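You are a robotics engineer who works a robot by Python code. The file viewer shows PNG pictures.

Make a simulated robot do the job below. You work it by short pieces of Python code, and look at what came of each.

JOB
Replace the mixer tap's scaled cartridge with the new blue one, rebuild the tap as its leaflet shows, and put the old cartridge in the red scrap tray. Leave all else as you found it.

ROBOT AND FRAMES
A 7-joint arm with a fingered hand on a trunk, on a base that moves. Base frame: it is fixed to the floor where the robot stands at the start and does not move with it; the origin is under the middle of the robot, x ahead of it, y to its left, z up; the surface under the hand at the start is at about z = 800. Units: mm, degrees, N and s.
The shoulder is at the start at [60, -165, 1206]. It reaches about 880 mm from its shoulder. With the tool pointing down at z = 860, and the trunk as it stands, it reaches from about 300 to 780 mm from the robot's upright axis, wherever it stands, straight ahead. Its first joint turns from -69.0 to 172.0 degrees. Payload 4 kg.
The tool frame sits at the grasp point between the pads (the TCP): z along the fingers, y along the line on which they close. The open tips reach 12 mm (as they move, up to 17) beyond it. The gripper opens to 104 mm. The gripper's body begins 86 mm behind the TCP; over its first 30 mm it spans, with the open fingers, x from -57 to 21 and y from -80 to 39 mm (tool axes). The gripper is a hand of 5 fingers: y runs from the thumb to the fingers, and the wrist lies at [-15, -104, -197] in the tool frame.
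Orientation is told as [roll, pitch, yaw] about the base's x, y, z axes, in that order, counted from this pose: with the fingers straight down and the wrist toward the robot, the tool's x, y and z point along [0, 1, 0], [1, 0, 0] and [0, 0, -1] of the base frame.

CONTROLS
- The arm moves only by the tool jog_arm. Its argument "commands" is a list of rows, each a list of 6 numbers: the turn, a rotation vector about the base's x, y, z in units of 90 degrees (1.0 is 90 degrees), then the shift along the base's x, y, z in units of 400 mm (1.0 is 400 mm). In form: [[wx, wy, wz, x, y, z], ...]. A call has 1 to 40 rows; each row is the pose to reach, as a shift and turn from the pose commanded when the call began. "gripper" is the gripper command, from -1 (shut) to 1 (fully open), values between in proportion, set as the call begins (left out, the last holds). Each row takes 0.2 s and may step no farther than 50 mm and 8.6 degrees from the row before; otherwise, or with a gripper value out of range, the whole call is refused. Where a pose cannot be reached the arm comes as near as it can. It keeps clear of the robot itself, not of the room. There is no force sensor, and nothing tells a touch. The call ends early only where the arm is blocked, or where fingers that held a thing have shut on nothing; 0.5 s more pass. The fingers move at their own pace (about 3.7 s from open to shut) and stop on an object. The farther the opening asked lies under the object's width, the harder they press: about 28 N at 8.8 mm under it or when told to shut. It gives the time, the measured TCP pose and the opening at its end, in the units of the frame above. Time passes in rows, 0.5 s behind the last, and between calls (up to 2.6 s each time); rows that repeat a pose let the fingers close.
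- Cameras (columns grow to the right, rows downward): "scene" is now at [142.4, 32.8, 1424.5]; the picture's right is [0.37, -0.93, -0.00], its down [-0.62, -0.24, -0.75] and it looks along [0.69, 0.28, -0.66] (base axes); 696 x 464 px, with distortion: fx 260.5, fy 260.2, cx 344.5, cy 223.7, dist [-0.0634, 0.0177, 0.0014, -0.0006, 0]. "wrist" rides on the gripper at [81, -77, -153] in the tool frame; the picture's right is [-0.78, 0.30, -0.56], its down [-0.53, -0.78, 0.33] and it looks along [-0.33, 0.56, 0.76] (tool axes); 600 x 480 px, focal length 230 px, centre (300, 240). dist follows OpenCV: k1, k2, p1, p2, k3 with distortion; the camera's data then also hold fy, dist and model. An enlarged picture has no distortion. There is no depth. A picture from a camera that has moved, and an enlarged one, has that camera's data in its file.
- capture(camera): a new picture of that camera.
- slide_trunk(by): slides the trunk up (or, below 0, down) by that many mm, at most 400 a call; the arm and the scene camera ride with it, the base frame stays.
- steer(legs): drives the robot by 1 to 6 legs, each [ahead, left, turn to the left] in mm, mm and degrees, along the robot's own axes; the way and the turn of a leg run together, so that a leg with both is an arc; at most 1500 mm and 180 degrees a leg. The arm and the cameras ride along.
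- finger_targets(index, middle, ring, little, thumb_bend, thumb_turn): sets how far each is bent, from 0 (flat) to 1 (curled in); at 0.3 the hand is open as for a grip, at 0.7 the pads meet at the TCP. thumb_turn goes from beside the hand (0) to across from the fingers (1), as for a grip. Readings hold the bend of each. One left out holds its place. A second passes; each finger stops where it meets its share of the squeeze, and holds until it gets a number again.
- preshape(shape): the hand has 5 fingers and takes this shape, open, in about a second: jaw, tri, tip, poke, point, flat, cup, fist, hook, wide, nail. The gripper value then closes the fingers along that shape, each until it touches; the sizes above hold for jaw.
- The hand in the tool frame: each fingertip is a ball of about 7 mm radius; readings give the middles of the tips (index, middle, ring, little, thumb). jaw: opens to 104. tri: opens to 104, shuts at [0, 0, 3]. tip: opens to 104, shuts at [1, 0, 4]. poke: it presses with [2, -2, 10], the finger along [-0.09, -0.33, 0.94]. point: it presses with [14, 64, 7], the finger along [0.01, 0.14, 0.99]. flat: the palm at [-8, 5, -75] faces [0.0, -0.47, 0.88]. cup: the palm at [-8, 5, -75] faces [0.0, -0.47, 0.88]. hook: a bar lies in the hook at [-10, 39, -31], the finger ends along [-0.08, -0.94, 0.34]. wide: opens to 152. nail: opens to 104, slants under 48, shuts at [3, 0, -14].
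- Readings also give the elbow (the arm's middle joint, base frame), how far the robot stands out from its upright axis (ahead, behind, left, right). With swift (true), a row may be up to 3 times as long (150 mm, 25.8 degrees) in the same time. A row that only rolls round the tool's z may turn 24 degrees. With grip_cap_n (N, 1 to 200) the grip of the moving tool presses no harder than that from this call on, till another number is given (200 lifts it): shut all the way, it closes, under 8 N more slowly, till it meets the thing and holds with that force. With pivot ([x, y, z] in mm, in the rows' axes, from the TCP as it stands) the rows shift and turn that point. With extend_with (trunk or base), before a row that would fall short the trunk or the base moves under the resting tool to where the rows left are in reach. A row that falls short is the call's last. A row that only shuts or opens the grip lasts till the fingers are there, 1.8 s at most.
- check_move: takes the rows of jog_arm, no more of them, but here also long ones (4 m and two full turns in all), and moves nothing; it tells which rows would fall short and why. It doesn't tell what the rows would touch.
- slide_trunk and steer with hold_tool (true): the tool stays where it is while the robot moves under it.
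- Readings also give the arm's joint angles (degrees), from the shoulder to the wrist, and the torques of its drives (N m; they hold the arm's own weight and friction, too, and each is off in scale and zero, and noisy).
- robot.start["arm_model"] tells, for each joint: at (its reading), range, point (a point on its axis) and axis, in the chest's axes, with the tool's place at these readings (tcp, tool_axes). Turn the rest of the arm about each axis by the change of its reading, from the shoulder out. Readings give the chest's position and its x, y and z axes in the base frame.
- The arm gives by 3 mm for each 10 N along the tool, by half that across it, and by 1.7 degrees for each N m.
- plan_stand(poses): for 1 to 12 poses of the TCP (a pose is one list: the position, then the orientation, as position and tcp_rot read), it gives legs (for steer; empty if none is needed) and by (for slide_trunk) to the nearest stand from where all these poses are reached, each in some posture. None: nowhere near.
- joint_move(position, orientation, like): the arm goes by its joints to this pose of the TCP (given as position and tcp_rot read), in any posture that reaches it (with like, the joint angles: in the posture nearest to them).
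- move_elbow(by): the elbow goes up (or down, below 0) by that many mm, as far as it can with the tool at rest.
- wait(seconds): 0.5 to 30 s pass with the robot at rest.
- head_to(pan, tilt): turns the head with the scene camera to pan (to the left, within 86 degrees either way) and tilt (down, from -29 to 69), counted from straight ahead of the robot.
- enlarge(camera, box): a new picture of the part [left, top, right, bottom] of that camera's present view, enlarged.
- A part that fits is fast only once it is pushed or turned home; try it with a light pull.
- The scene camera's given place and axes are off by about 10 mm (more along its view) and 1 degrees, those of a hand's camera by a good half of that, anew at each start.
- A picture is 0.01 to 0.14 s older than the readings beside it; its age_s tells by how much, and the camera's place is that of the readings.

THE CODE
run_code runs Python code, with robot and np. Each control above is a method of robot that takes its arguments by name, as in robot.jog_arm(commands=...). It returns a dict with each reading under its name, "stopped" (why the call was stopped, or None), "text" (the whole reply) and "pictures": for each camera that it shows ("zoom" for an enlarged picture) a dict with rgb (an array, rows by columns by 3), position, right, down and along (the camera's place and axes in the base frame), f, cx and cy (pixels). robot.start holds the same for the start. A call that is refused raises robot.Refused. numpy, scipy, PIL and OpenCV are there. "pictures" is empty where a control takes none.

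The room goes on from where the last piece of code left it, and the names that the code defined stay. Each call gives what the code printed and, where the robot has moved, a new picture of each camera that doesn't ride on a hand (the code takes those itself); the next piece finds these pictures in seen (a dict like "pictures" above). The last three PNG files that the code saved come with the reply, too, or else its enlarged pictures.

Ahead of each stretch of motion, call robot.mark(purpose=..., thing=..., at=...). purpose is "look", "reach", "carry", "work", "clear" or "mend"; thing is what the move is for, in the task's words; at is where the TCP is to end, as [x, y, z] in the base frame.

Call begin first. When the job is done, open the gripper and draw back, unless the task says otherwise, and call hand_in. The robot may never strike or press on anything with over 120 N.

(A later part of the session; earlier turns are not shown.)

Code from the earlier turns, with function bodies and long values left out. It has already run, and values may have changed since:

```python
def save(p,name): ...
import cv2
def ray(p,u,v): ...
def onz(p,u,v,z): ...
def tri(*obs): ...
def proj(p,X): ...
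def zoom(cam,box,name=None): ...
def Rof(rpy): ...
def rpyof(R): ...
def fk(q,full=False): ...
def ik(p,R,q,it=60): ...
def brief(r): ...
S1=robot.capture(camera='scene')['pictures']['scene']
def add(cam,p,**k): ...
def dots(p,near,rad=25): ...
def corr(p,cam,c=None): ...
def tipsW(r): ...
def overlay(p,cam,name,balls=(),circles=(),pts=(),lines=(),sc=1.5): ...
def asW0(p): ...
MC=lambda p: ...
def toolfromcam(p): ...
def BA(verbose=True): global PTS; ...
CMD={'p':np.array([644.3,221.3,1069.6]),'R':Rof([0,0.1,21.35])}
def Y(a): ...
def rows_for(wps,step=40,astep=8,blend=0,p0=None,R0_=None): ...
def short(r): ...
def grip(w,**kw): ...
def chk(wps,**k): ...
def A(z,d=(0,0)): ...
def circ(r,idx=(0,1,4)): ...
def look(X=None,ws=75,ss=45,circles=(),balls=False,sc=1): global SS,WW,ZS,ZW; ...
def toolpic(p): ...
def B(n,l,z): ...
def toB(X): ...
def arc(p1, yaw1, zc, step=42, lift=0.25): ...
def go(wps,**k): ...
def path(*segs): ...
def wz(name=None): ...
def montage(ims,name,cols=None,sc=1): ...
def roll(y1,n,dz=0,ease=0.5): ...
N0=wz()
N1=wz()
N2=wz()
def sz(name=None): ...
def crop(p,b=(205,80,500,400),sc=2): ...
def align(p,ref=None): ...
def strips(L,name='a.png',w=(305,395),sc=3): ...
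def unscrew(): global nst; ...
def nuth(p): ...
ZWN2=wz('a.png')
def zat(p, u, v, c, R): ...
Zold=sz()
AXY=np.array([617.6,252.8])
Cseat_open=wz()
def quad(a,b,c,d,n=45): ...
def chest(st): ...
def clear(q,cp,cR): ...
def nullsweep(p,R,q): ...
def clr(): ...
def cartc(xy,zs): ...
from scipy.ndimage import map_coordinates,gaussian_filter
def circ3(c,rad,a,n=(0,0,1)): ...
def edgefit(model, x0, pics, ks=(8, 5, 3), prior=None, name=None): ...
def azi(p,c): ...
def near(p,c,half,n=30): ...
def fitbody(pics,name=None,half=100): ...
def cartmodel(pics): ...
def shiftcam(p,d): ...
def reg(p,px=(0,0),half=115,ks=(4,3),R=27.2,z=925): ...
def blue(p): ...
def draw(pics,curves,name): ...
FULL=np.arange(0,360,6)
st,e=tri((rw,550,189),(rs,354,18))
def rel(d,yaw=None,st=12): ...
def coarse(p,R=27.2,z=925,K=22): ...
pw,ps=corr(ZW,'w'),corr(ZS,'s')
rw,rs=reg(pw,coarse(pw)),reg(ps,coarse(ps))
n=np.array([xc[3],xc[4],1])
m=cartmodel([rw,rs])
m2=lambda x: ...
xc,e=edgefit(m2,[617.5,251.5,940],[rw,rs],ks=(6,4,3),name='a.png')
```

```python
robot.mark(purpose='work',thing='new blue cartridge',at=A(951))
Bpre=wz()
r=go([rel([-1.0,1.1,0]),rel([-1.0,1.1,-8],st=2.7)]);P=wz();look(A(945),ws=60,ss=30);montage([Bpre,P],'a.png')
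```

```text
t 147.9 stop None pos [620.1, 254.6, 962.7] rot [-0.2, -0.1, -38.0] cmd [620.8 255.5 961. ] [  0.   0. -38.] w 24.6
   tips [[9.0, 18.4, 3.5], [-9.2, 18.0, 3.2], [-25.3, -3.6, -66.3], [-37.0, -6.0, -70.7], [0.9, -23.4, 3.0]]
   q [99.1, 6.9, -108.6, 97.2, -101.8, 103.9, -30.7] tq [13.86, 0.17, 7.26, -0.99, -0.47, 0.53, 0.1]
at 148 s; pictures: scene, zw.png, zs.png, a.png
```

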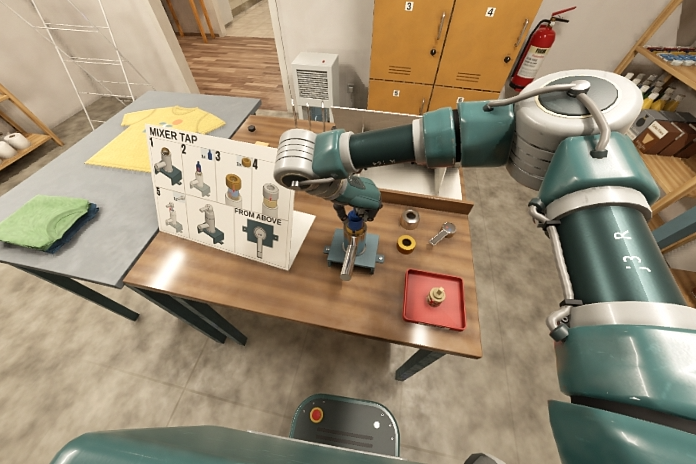

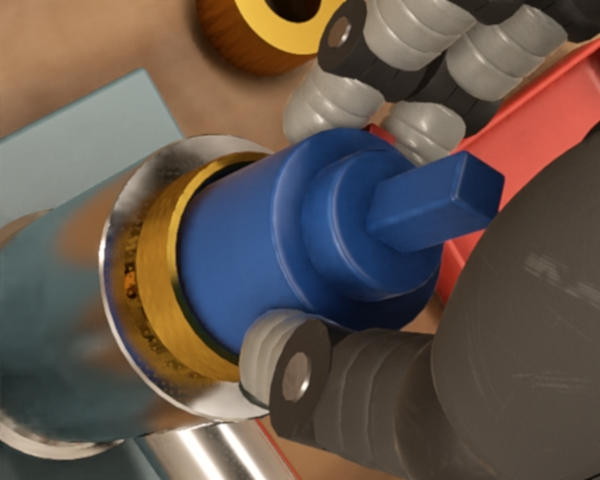

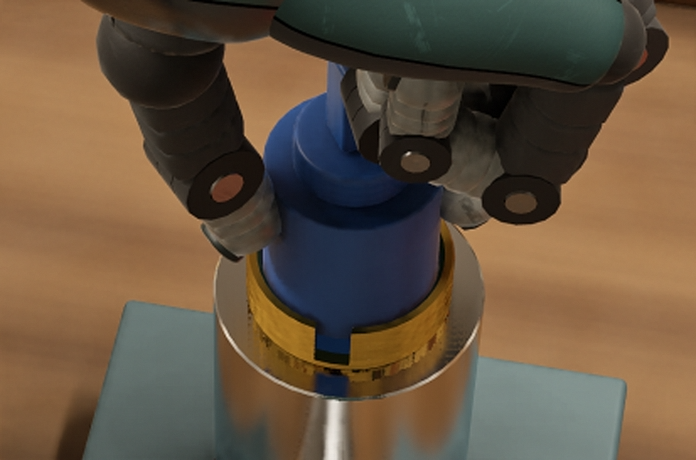

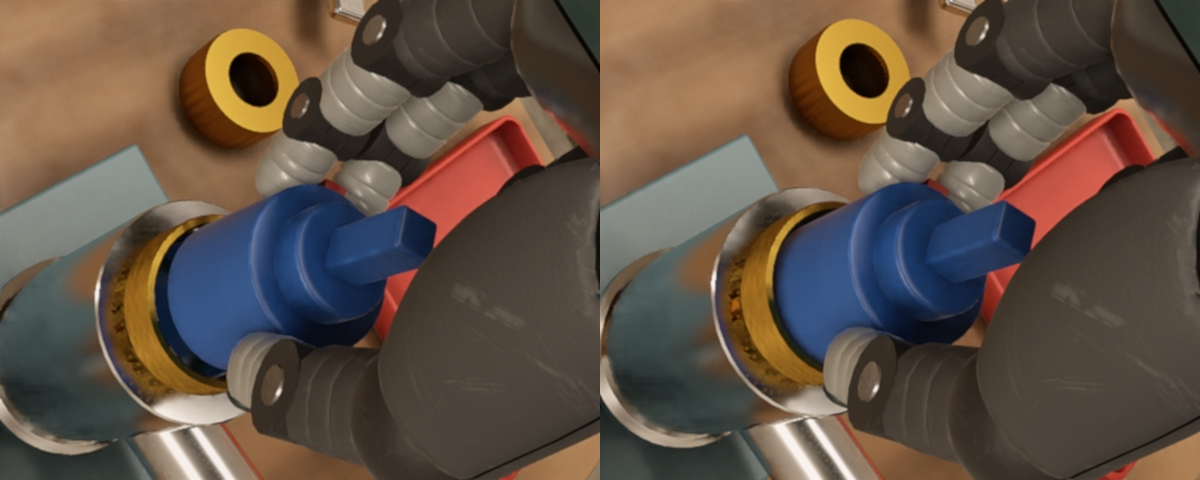

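```python
def toolreg(rp,raw):
    p,R=toolfromcam(raw);return p+(rp['position']-corr(raw,'w')['position']),R
def sync(show=True):
    Z=robot.capture(camera='wrist')['pictures']['wrist'];u,v=proj(corr(Z,'w'),A(940))[0];Z=zoom('wrist',[u-65,v-52,u+65,v+52]);p=corr(Z,'w');rp=reg(p,coarse(p));t,R=toolreg(rp,Z)
    print('tool (tap frame)',t,'minus cmd',t-CMD['p']);return t,rp
sync()
r=go([rel([0,0,-10.5],st=3.5)]);t,rp=sync();P1=wz()
r=grip(52,quiet=True);t,rp=sync();P2=wz();look(A(945),ws=60,ss=30,circles=[(A(955),17)]);montage([P1,P2],'a.png')
```

```text
reg [-2.37, 1.75] 0.43
tool (tap frame) [620.4 252.1 963.5] minus cmd [-0.4 -3.4  2.5]
t 148.9 stop None pos [619.1, 254.5, 950.4] rot [-0.1, -0.1, -38.0] cmd [620.8 255.5 950.5] [  0.   0. -38.] w 24.4
   tips [[9.7, 16.9, 4.1], [-9.2, 18.0, 3.2], [-25.3, -3.6, -66.3], [-37.0, -6.0, -70.7], [0.6, -24.1, 3.7]]
   q [98.1, 6.6, -109.4, 97.0, -102.7, 103.2, -30.2] tq [13.84, 1.11, 7.29, -0.73, 0.23, 0.57, 0.03]
reg [-1.62, 1.64] 0.45
tool (tap frame) [620.2 252.  952.4] minus cmd [-0.6 -3.5  1.9]
reg [-1.65, 1.65] 0.61
tool (tap frame) [620.  252.  952.1] minus cmd [-0.8 -3.5  1.6]
at 151 s; pictures: scene, zw.png, zs.png, a.png
```

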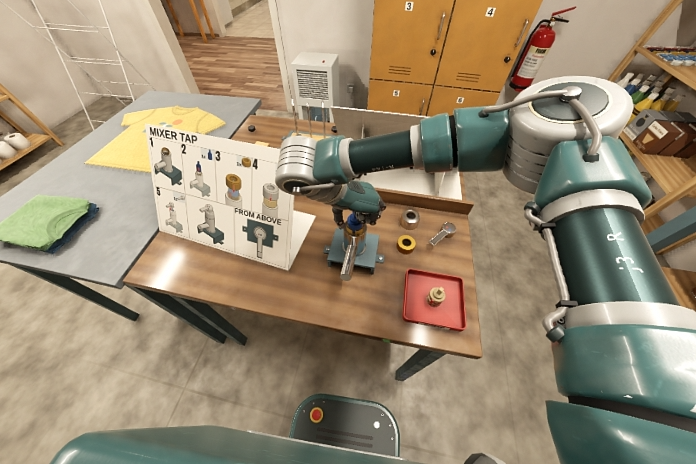

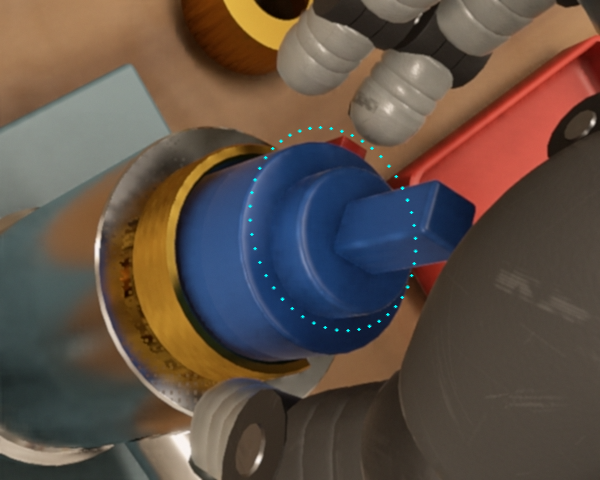

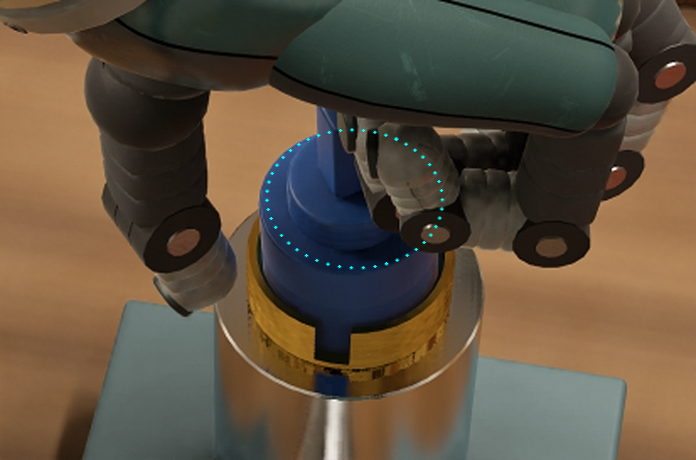

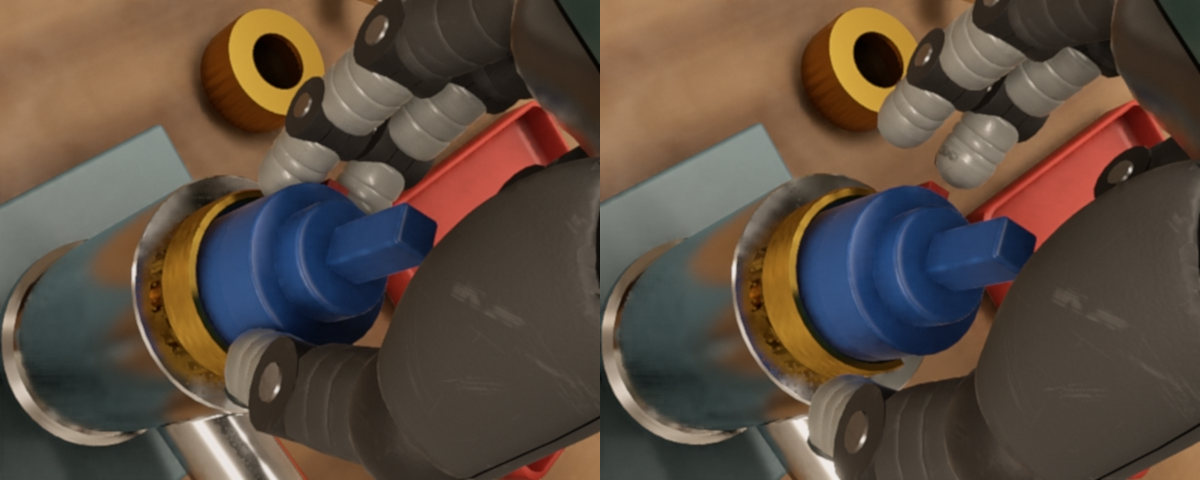

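```python
CMD['p']=CMD['p']+[-0.8,-2.2,1.0]
def roll2(p1,y1,n,ease=0.6):
    y0=rpyof(CMD['R'])[2];u=np.arange(1,n+1)/n;u=(1-ease)*u+ease*(3*u*u-2*u**3)
    return [(CMD['p']+(np.array(p1)-CMD['p'])*k,float(y0+(y1-y0)*k)) for k in u]
try: r=go(roll2(A(953.5),85,8),astep=23.5)
except robot.Refused as e: print(e)
t,rp=sync();P=wz();look(A(945),ws=60,ss=30)
# same measure on the earlier, well centred views
for Z in(N0,Cseat_open):
    p=corr(Z,'w');print(toolreg(reg(p,coarse(p)),Z)[0])
montage([Cseat_open,P],'a.png')
```

```text
t 152.8 stop None pos [618.0, 254.5, 953.2] rot [0.0, 0.0, 85.3] cmd [617.6 252.8 953.5] [ 0.  0. 85.] w 51.6
   tips [[8.0, 32.3, 4.1], [-8.4, 33.6, 4.1], [-24.7, -7.6, -56.0], [-35.9, -8.1, -62.1], [0.3, -34.2, 2.2]]
   q [110.9, 30.2, -127.2, 109.7, -93.0, 23.8, -161.5] tq [13.63, -0.43, 7.65, -1.81, 0.11, -1.17, 0.07]
reg [1.14, -0.23] 0.46
tool (tap frame) [616.5 254.1 952.3] minus cmd [-1.1  1.3 -1.2]
reg [-0.1, 0.76] 0.39
[619.3 251.2 946.5]
reg [0.91, 0.1] 0.54
[616.4 253.1 946.4]
at 153 s; pictures: scene, zw.png, zs.png, a.png
```

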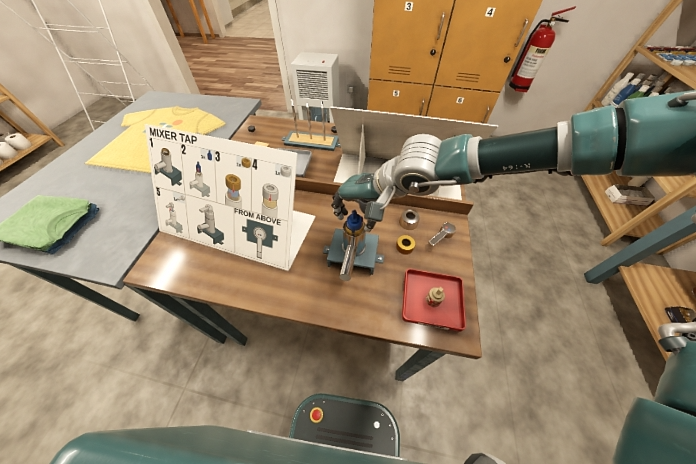

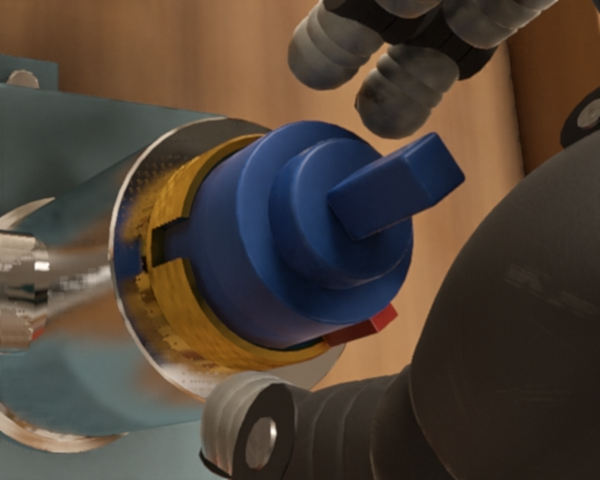

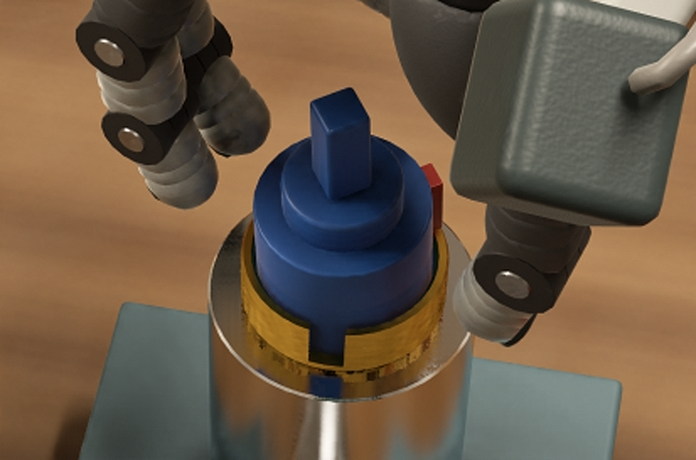

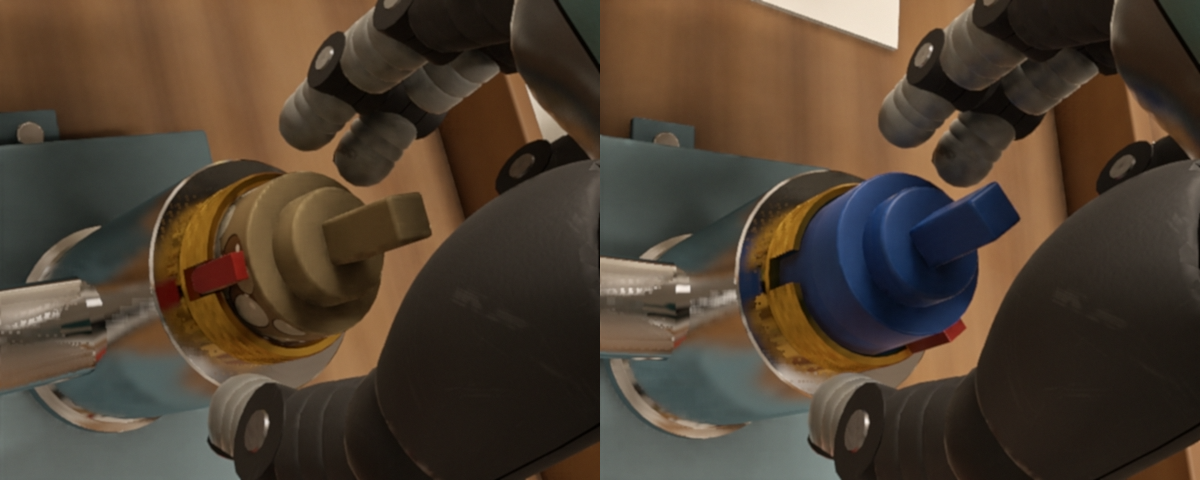

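```python
def sqang(p,uv,z):
    P=np.array([onz(p,*x,z) for x in uv]);a=[np.degrees(np.arctan2(*(P[(i+1)%4]-P[i])[1::-1])) for i in range(4)]
    m=np.degrees(np.angle(np.exp(4j*np.radians(a)).sum()))/4;print('square',P.mean(0),np.round(a,1),'mod90',round(m,1));return m
a1=sqang(corr(ZS,'s'),[(310,102),(352,87),(370,116),(328,131)],986);a2=sqang(corr(ZW,'w'),[(401,153),(435,131),(466,177),(433,202)],986)
a0=sqang(corr(Zold,'s'),[(506/1.5,136/1.5),(569/1.5,143/1.5),(562/1.5,190/1.5),(498/1.5,183/1.5)],980)
r=grip(0,grip_cap_n=12,quiet=True);circ(r);P1=wz()
yt=85-((a1+a2)/2+161.2);print(yt)
r=go(roll(yt,11,dz=0.3,ease=0.7),astep=23.5);circ(r);P2=wz();clr();look(A(940),ws=60,ss=25);montage([P1,P2],'a.png')
```

```text
square [613.3 253.6 986. ] [ -34.8 -125.5  145.    55. ] mod90 -35.1
square [613.6 254.1 986. ] [  49.7  -32.6 -129.   146.1] mod90 -36.4
square [617.  252.6 980. ] [ -69.3 -158.5  110.9   21.1] mod90 21.1
   centre tool [-0.2 -0.5  3.3] R 22.4 world [618.2 254.2 949.6]
-40.43410018247934
t 157.1 stop None pos [617.8, 253.6, 953.8] rot [0.3, 0.1, -40.7] cmd [617.6 252.8 953.8] [  0.    0.  -40.4] w 26.0
   tips [[9.4, 19.7, 4.1], [-7.4, 20.0, 4.5], [-25.0, -4.3, -64.7], [-37.5, -5.0, -70.5], [1.0, -23.2, 4.0]]
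   q [96.9, 6.8, -107.8, 96.5, -102.5, 105.1, -28.2] tq [14.2, -0.63, 7.25, -0.92, 0.31, 0.57, 0.01]
   centre tool [ 0.6 -0.9  4.2] R 22.3 world [617.6 254.7 949.6]
clearances [319.9 127.1 101.5  97.1  36.8] elbow [ 613.1   16.7 1247.1] [612.4, 17.3, 1247.8]
at 157 s; pictures: scene, zw.png, zs.png, a.png
```

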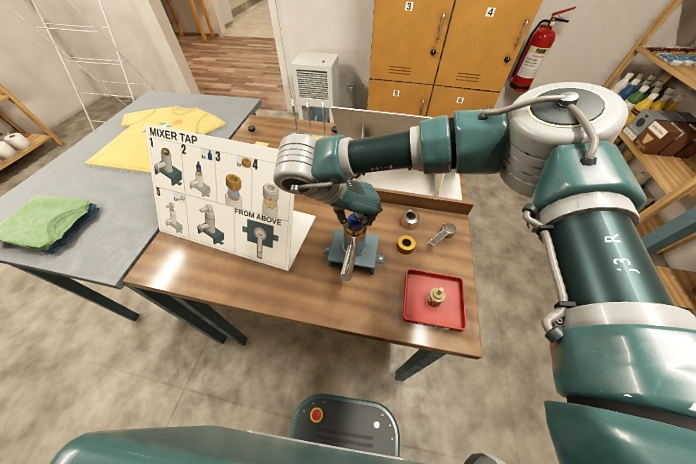

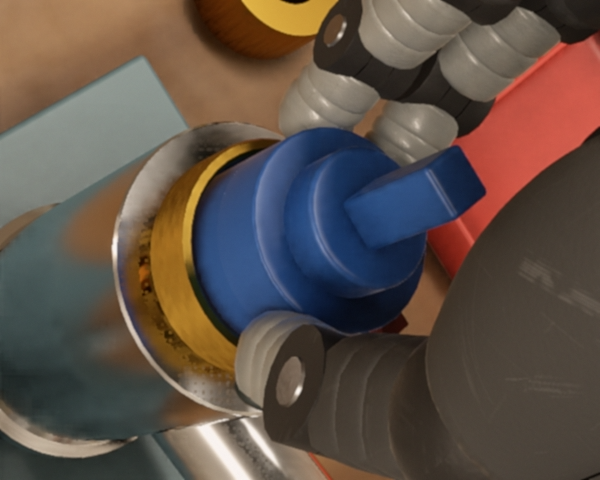

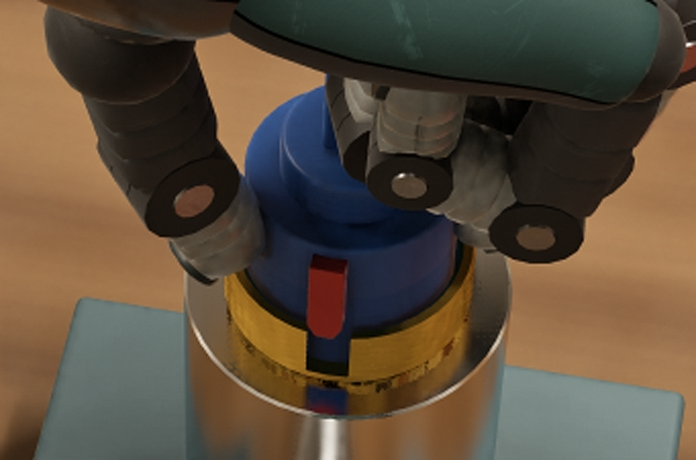

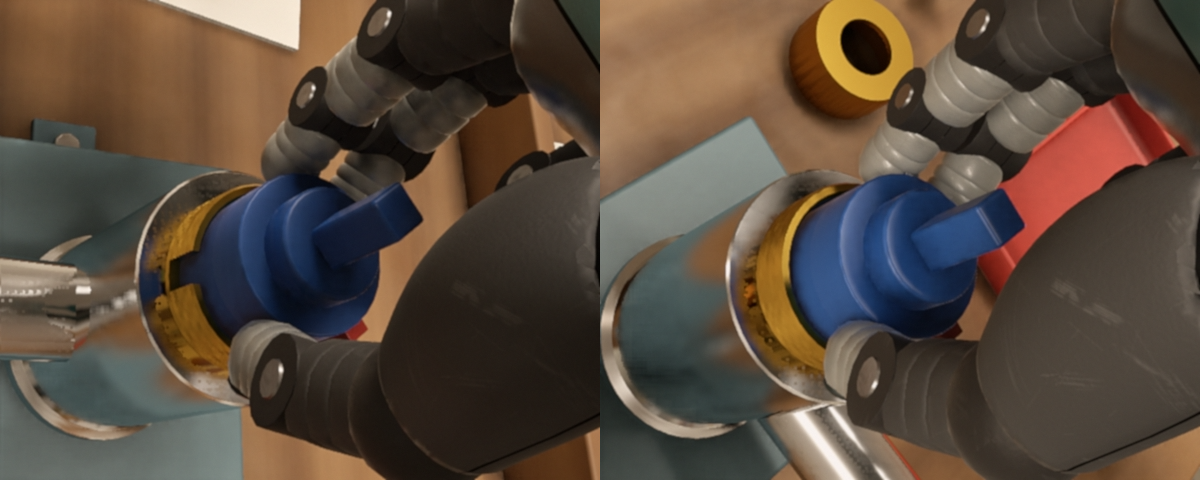

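```python
r=go([rel([0,0,-1],-39),rel([0,0,-8],-39,2.4)]);circ(r);P3=wz();clr();look(A(940),ws=60,ss=25,circles=[(A(948),17)]);montage([P2,P3],'a.png')
```

```text
t 158.1 stop None pos [617.9, 254.5, 947.9] rot [0.3, 0.0, -39.1] cmd [617.6 252.8 945.8] [  0.   0. -39.] w 26.7
   tips [[9.4, 19.7, 4.1], [-7.8, 19.8, 3.2], [-25.0, -4.3, -64.7], [-37.5, -5.0, -70.5], [-0.9, -22.6, 3.2]]
   q [96.6, 6.8, -108.5, 96.6, -103.6, 104.1, -29.3] tq [11.55, -1.08, 6.27, -0.59, 0.47, -0.38, 0.0]
   centre tool [ 0.7 -0.6  3.5] R 22.1 world [617.9 255.4 944.4]
clearances [318.2 124.4  98.8  94.8  32.1] elbow [ 613.4   17.  1244.1] [613.9, 17.4, 1243.9]
at 158 s; pictures: scene, zw.png, zs.png, a.png
```

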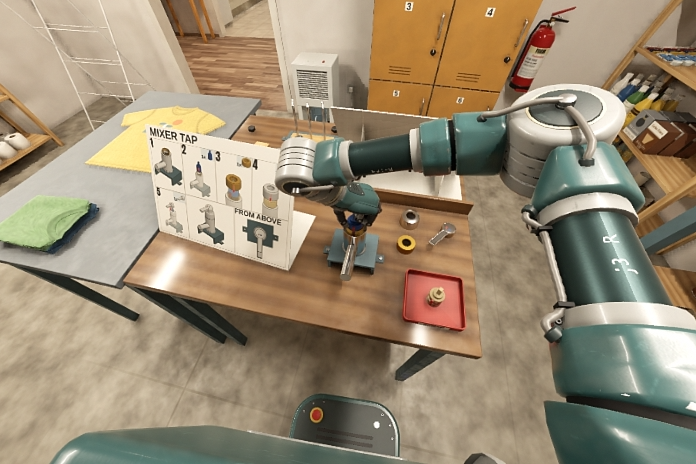

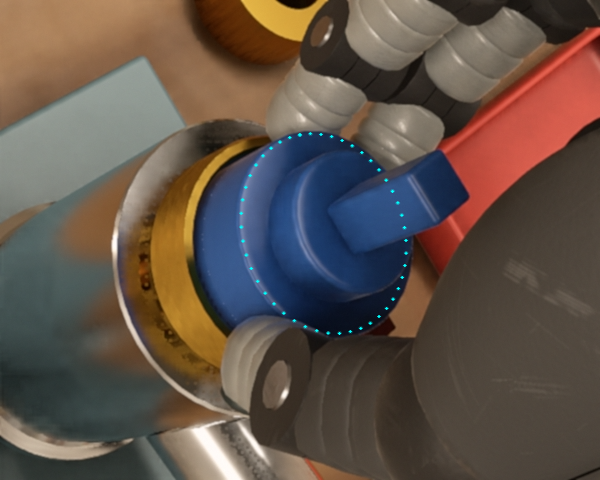

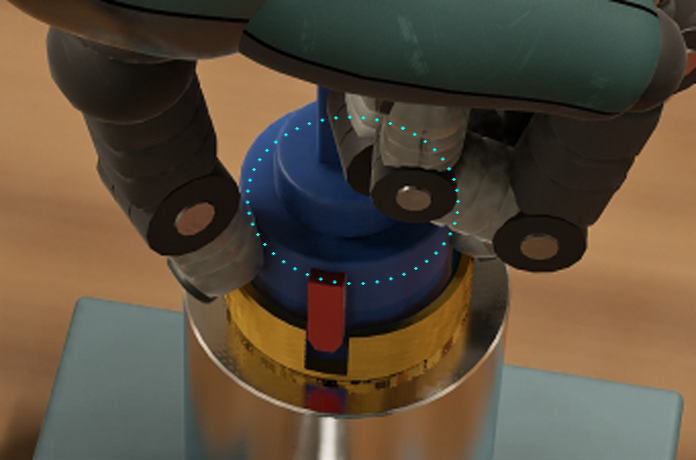

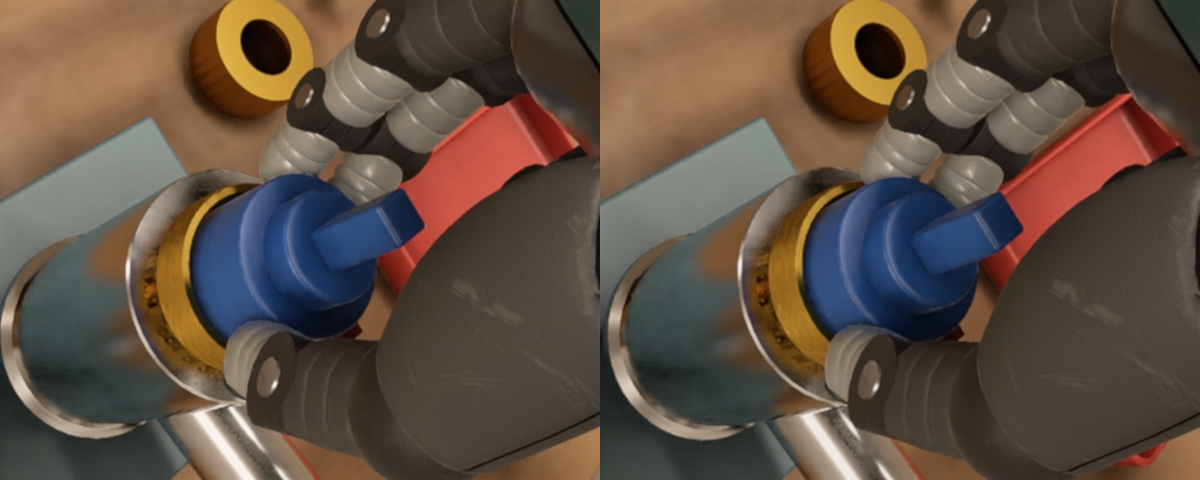

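```python
r=go([rel([0,0,2.5]),rel([0,0,8],-34)],w=50,pre=1,grip_cap_n=200);look(A(940),ws=60,ss=25,circles=[(A(948),17)]);montage([Cseat_open,wz()],'a.png')
```

```text
t 160.2 stop None pos [617.0, 253.2, 954.2] rot [-0.1, 0.1, -34.0] cmd [617.6 252.8 953.8] [  0.   0. -34.] w 50.3
   tips [[9.2, 32.0, 4.7], [-8.5, 33.4, 4.2], [-25.1, -7.4, -54.8], [-36.7, -7.8, -62.8], [-0.4, -33.3, 3.0]]
   q [97.8, 7.7, -108.7, 99.2, -105.1, 102.8, -32.9] tq [15.09, 1.19, 7.77, -1.36, -0.55, 0.52, 0.09]
at 160 s; pictures: scene, zw.png, zs.png, a.png
```

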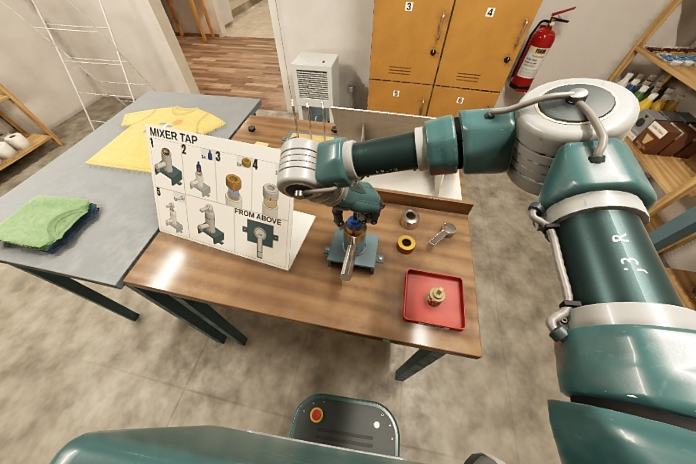

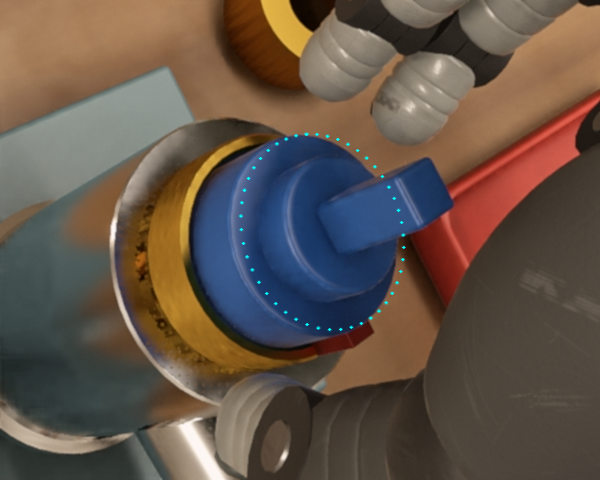

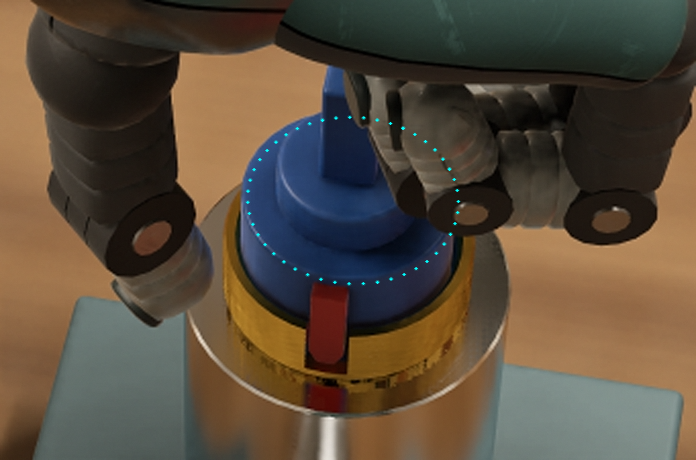

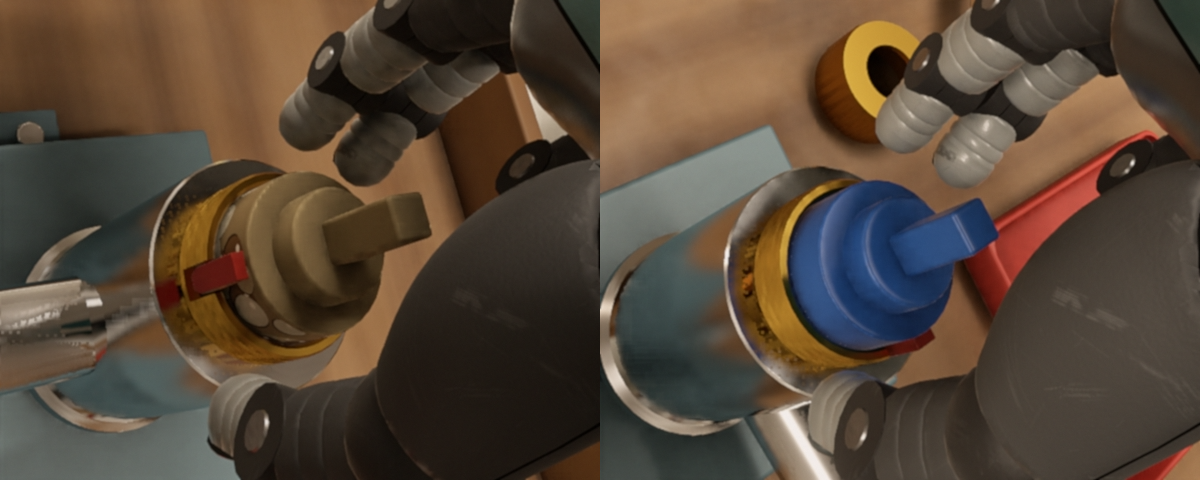

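```python
NXY=np.array([712.7,144.0])
robot.mark(purpose='reach',thing='brass nut',at=[*map(float,NXY),816.5])
wp=path(('l',A(1000),-24,24),('a',[*NXY,862],45,(1040,990),(0.35,0)));chk(wp,astep=8.4)
r=go(wp,w=66)
look([*NXY,824],ws=60,ss=30,circles=[([*NXY,824],23.5),([*NXY,824],12)])
u,v=proj(corr(SS,'s'),A(940))[0];u0,v0=proj(corr(S1,'s'),A(940))[0];BOXS2=list(np.array([320,198,380,243])+np.tile([u-u0,v-v0],2));Znew=zoom('scene',BOXS2);montage([crop(Zold),crop(Znew)],'a.png')
pw=corr(ZW,'w')
def fitring(p,c,R0,R1=None,ks=(10,5,3),name=None,half=120):
    m=lambda x:[(0,circ3([x[0],x[1],c[2]],x[2],FULL))]+([(0,circ3([x[0],x[1],c[2]],x[3],near(p,c,half,40)))] if R1 else [])
    return edgefit(m,[c[0],c[1],R0]+([R1] if R1 else []),[p],ks=ks,name=name)
x,e=fitring(pw,[*NXY,824],12,23.3);print(x,e,'rel to tool',x[:2]-toolfromcam(ZW)[0][:2],toolfromcam(ZW)[0])
```

```text
every row is in reach
fingertips at the last pose, as now bent (base frame): [[729.0, 174.0, 857.0], [742.0, 162.0, 857.0], [725.0, 123.0, 916.0], [733.0, 114.0, 923.0], [689.0, 121.0, 858.0]]
t 163.3 stop None pos [711.7, 145.6, 860.6] rot [-0.2, 0.2, 45.1] cmd [712.7 144.  862. ] [ 0.  0. 45.] w 66.4
   tips [[8.4, 39.1, 3.5], [-9.3, 40.0, 3.3], [-25.1, -7.4, -54.8], [-36.7, -7.8, -62.8], [0.3, -41.6, 3.1]]
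   q [95.3, 45.5, -124.4, 109.6, -138.3, 38.8, -109.6] tq [13.18, 0.2, 8.2, -0.24, -0.59, -0.35, 0.13]
[710.9 141.7  12.6  23.4] 0.20078081989925772 rel to tool [-1.6 -2.4] [712.5 144.2 861.1]
at 163 s; pictures: scene, zw.png, zs.png, a.png
```

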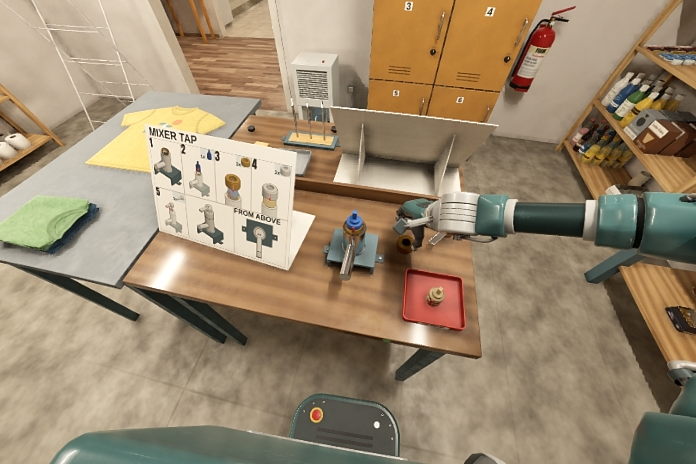

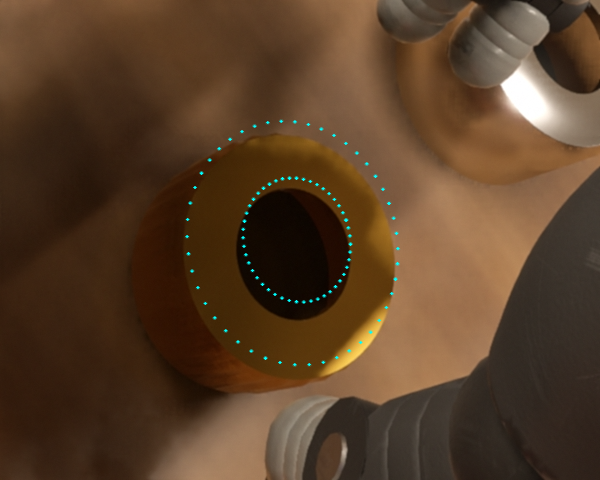

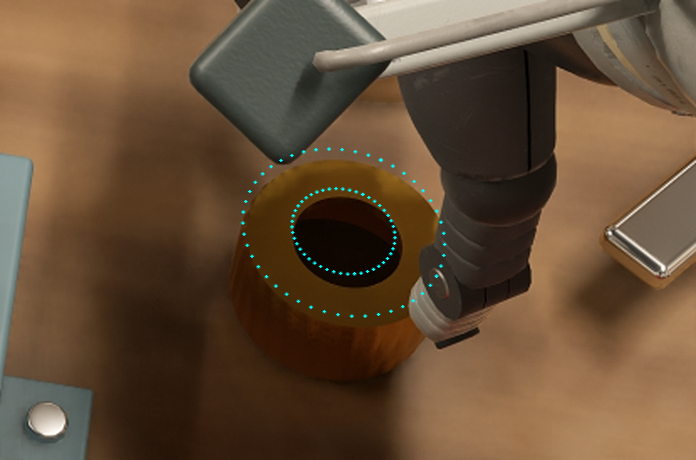

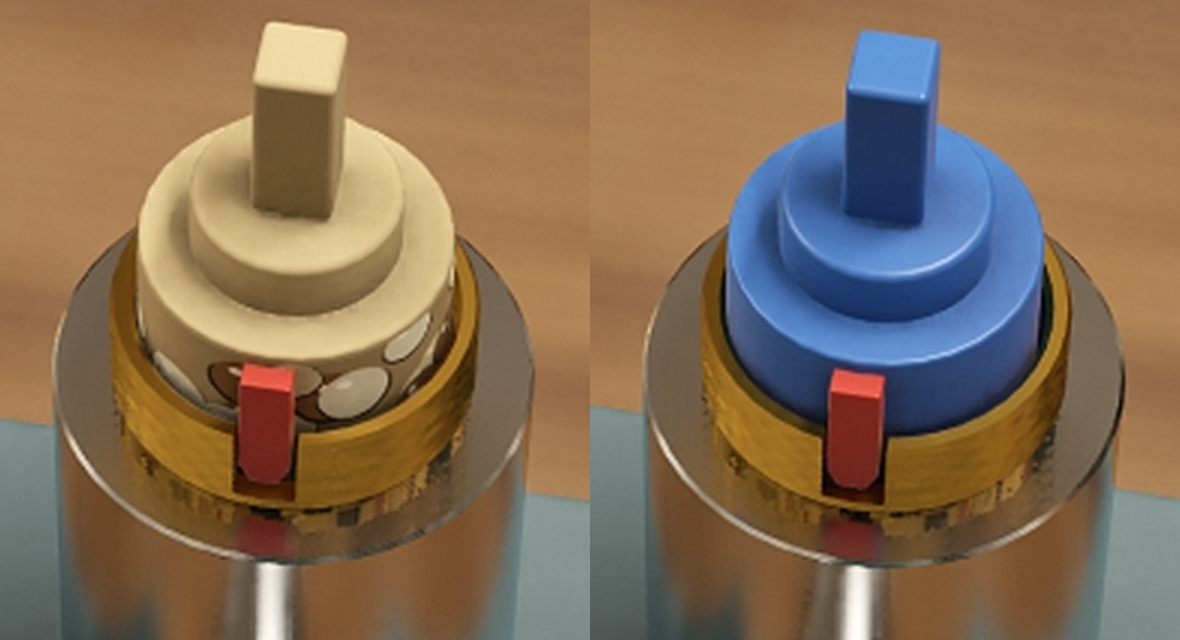

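```python
NXY=CMD['p'][:2]+[-1.3,-1.2]
go([([*NXY,830],45,17),([*NXY,817.5],45,13)],quiet=True)
r=grip(0);circ(r);P1=wz()
robot.mark(purpose='carry',thing='brass nut',at=A(950))
wp=path(('a',A(1010),84,(970,1040),(0,0.4)));chk(wp,astep=8.4)
r=go(wp);circ(r);P2=wz();montage([ZWN2,P1,P2],'a.png',sc=0.8);look(A(975),ws=75,ss=35)
for P in(N1,ZWN2,P2):print(fitring(toolpic(P),[0,-1,-7],12.6,ks=(14,8,4,3)))
```

```text
t 166.1 stop None pos [712.1, 144.6, 817.5] rot [-0.2, 0.3, 44.8] cmd [711.4 142.8 817.5] [ 0.  0. 45.] w 36.1
   tips [[10.0, 26.3, 3.9], [-10.4, 26.2, 3.7], [-25.1, -7.5, -60.6], [-35.7, -8.0, -67.4], [-0.1, -28.9, 2.7]]
   q [88.2, 44.4, -123.1, 105.7, -145.1, 37.2, -106.5] tq [13.83, -0.19, 8.19, -0.06, -0.41, -0.41, 0.07]
   centre tool [-0.1 -0.4  3.4] R 28.5 world [711.9 144.3 814.1]
every row is in reach
fingertips at the last pose, as now bent (base frame): [[610.0, 281.0, 1005.0], [630.0, 279.0, 1005.0], [642.0, 245.0, 1070.0], [652.0, 242.0, 1076.0], [615.0, 225.0, 1006.0]]
t 168.4 stop None pos [616.9, 253.5, 1008.7] rot [0.3, -0.1, 84.3] cmd [ 617.6  252.8 1010. ] [ 0.  0. 84.] w 36.1
   tips [[10.0, 26.3, 3.9], [-10.4, 26.2, 3.7], [-25.2, -4.6, -66.2], [-37.2, -6.0, -70.8], [-0.1, -28.9, 2.7]]
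   q [112.6, 34.4, -118.4, 111.2, -86.4, 33.2, -165.7] tq [13.48, -0.89, 9.04, -1.94, -0.09, -1.26, 0.17]
   centre tool [-0.1 -0.4  3.4] R 28.5 world [ 616.9  253.1 1005.3]
(array([-0.5, -0.7, 12. ]), np.float64(0.24911130150702362))
(array([ 2.4, -0.8, 12.8]), np.float64(0.26749853631519827))
(array([ 1.9, -3.8, 11.7]), np.float64(0.8901587900447774))
at 168 s; pictures: scene, a.png, zw.png, zs.png
```

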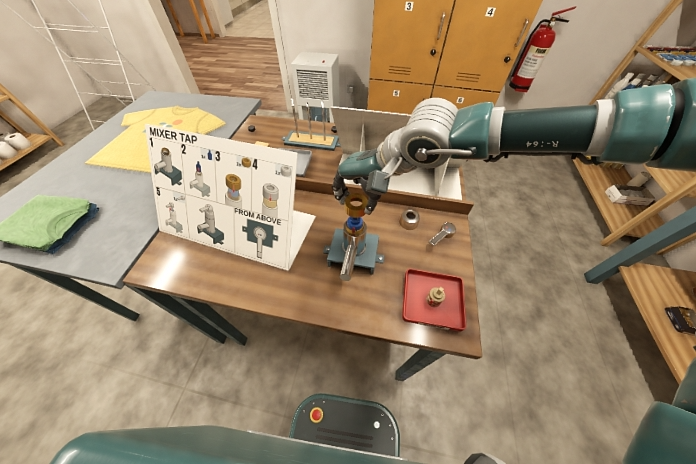

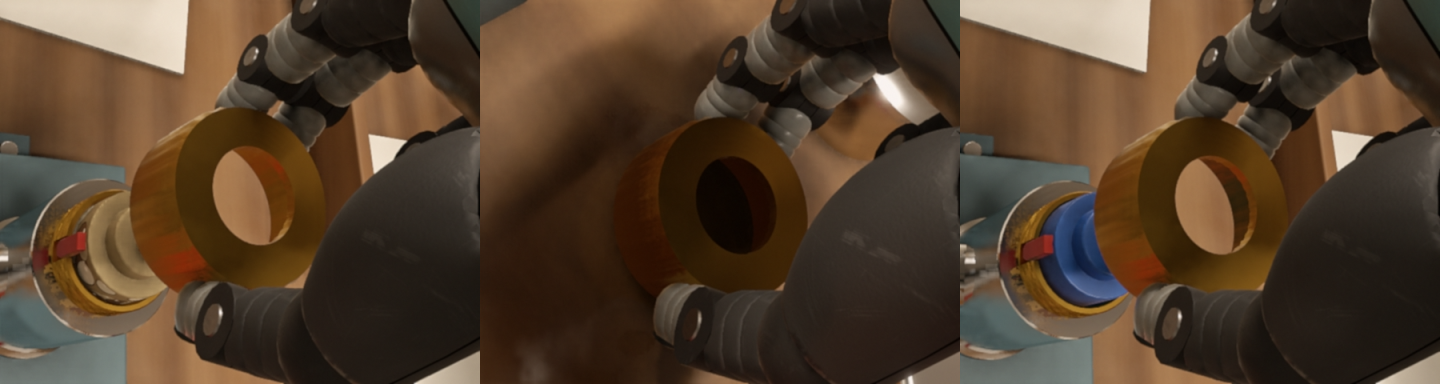

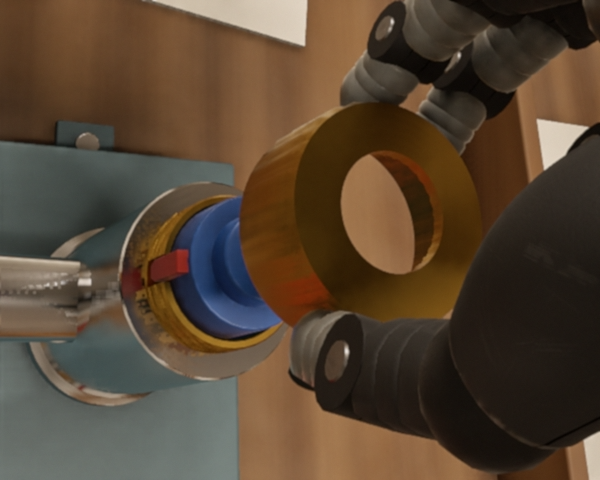

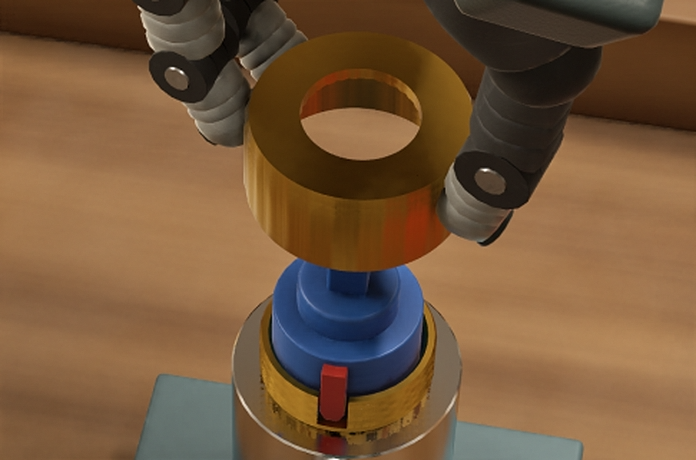

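```python
def nutfit(p,c0,ks=(10,6,4,3),name=None,zfix=None,tilt=False):
    def m(x):
        n=np.array([x[3],x[4],1.]);n/=np.linalg.norm(n)
        return [(0,circ3(x[:3],12.6,FULL,n)),(0,circ3(x[:3],23.3,near(p,x,135,50),n)),(0,circ3(x[:3]-n*x[5],23.4,near(p,x,55,20),n))]
    pr=lambda x:np.r_[x[3:5]*(30 if tilt else 3000),(x[2]-zfix)*5 if zfix else 0]
    return edgefit(m,list(c0)+[0,0,23.5],[p],ks=ks,name=name,prior=pr)
def nutoff(name='a.png'):
    p=corr(ZW,'w');rp=reg(p,coarse(p));t,R=toolreg(rp,ZW)
    c0=t+R@NT
    x,e=nutfit(rp,c0,name=name,tilt=True);print('tool',t,'nut',np.round(x,3).tolist(),round(e,2))
    x,e=nutfit(rp,c0,zfix=t[2]+6.0);print('nut(z fixed)',np.round(x,3).tolist(),round(e,2),'off',AXY-x[:2]);return AXY-x[:2]
NT=onz(toolpic(P2),304,257,-6);print(NT)
d=nutoff();
if np.linalg.norm(d)<5:
    r=go([rel([*d,-42],84,14)]);look(A(955),ws=65,ss=30);d=nutoff()
```

```text
[ 4.  -4.8 -6. ]
reg [1.23, 1.25] 0.69
tool [ 616.   254.5 1008.6] nut [613.018, 251.169, 1015.566, 0.015, 0.099, 25.499] 0.73
nut(z fixed) [614.802, 251.704, 1015.539, -0.0, -0.0, 30.891] 0.6 off [2.8 1.1]
t 169.5 stop None pos [620.2, 254.1, 966.1] rot [0.3, -0.2, 84.3] cmd [620.4 253.9 968. ] [ 0.  0. 84.] w 36.3
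   tips [[8.0, 26.6, 3.7], [-7.4, 25.7, 4.7], [-25.2, -4.6, -66.2], [-37.2, -6.0, -70.8], [-0.1, -28.9, 2.7]]
   q [108.9, 32.9, -121.8, 109.9, -92.6, 28.8, -162.6] tq [14.36, -0.4, 8.5, -1.64, -0.11, -1.22, 0.08]
reg [1.57, 0.08] 0.6
tool [619.3 254.5 967. ] nut [620.4, 253.761, 968.944, -0.031, -0.102, 36.225] 0.6
nut(z fixed) [618.039, 252.273, 972.885, 0.0, 0.0, 29.857] 0.63 off [-0.4  0.5]
at 170 s; pictures: scene, zw.png, zs.png, a.png
```

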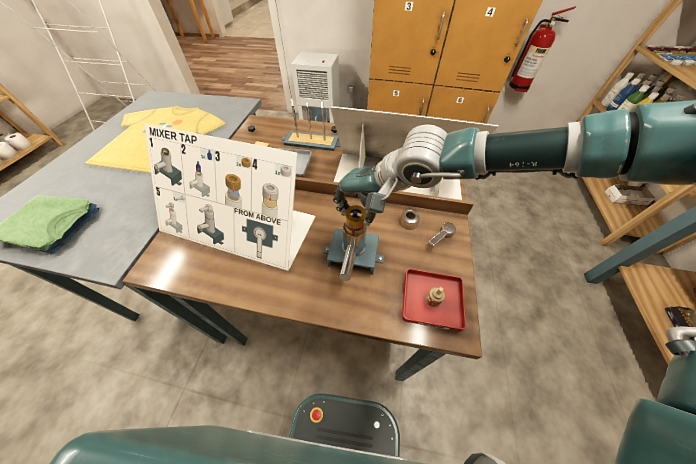

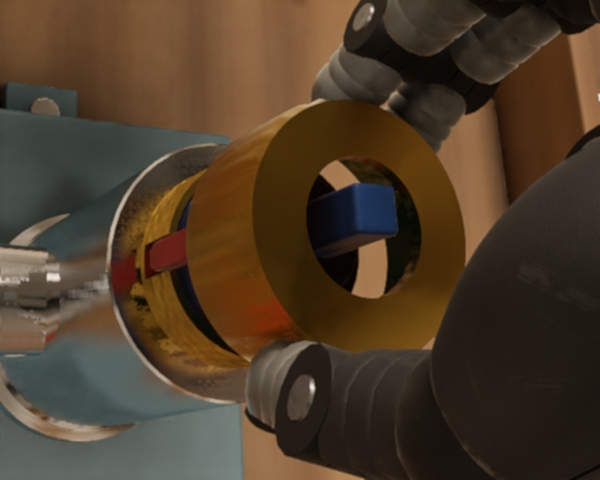

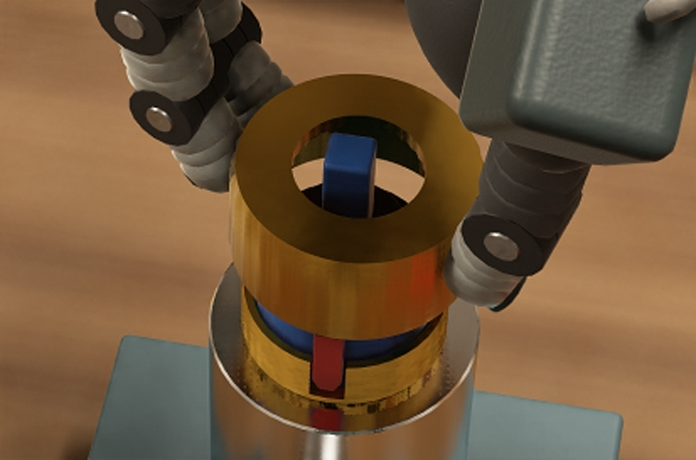

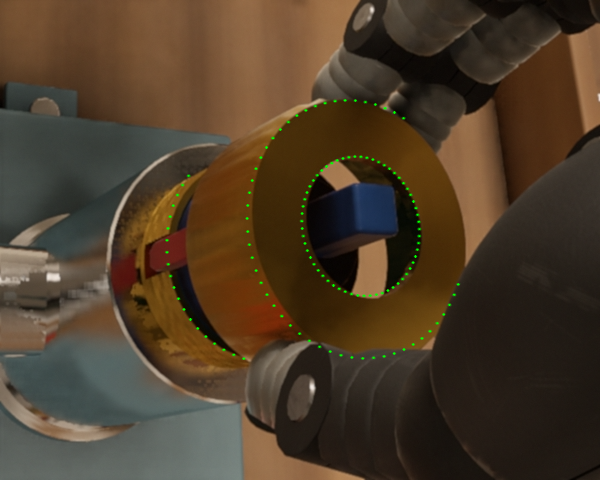

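```python
def ring2(p,uv,z,name=None,free=False,R=(12.6,23.3)):
    c=onz(p,*uv,z);aa=np.r_[near(p,c,110,40),azi(p,c)+np.linspace(165,235,14)]
    if free: return edgefit(lambda x:[(0,circ3(x,R[0],FULL)),(0,circ3(x,R[1],aa[:40])),(0,circ3(x,R[1],aa[40:]))],c,[p],ks=(4,3,2),name=name)
    return edgefit(lambda x:[(0,circ3([*x[:2],z],x[2],FULL)),(0,circ3([*x[:2],z],x[3],aa[:40])),(0,circ3([*x[:2],z],x[3],aa[40:]))],[*c[:2],*R],[p],ks=(4,3,2),name=name)
p=corr(N2,'w');rp2=reg(p,coarse(p));x,e=ring2(rp2,proj(rp2,A(952.5))[0],952.5,'b.png');print('on thread',x.round(2).tolist(),e,toolreg(rp2,N2)[0]);Rn=x[2:]
p=corr(ZW,'w');rp=reg(p,coarse(p))
for z in(971,973,975):
    x,e=ring2(rp,(364,228),z,'a.png');print(z,x.round(2).tolist(),e)
ps=corr(ZS,'s');rs=reg(ps,coarse(ps))
for z in(971,973,975):print(z,onz(rs,358.5,167,z))
print('stem',onz(rp,377,210,980),onz(rs,351,153,980),tri((rp,377,210),(rs,351,153)),tri((rp,364,228),(rs,358.5,167)))
```

```text
reg [2.48, 0.43] 0.58
on thread [616.88, 252.84, 12.63, 23.24] 0.26939000100880384 [619.  254.5 945.8]
reg [1.57, 0.08] 0.6
971 [619.83, 253.04, 12.71, 23.55] 0.4744172170074856
973 [618.61, 252.08, 12.55, 23.26] 0.43601772047578524
975 [617.39, 251.12, 12.38, 22.96] 0.42377999491046203
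reg [0.19, -0.84] 0.74
971 [620.  252.8 971. ]
973 [618.5 252.1 973. ]
975 [617.  251.3 975. ]
stem [616.  252.2 980. ] [615.6 252.3 980. ] (array([617.4, 253.3, 977.7]), array([0.1, 0.1])) (array([620.5, 253. , 970. ]), array([0.2, 0.2]))
at 170 s; pictures: b.png, a.png
```

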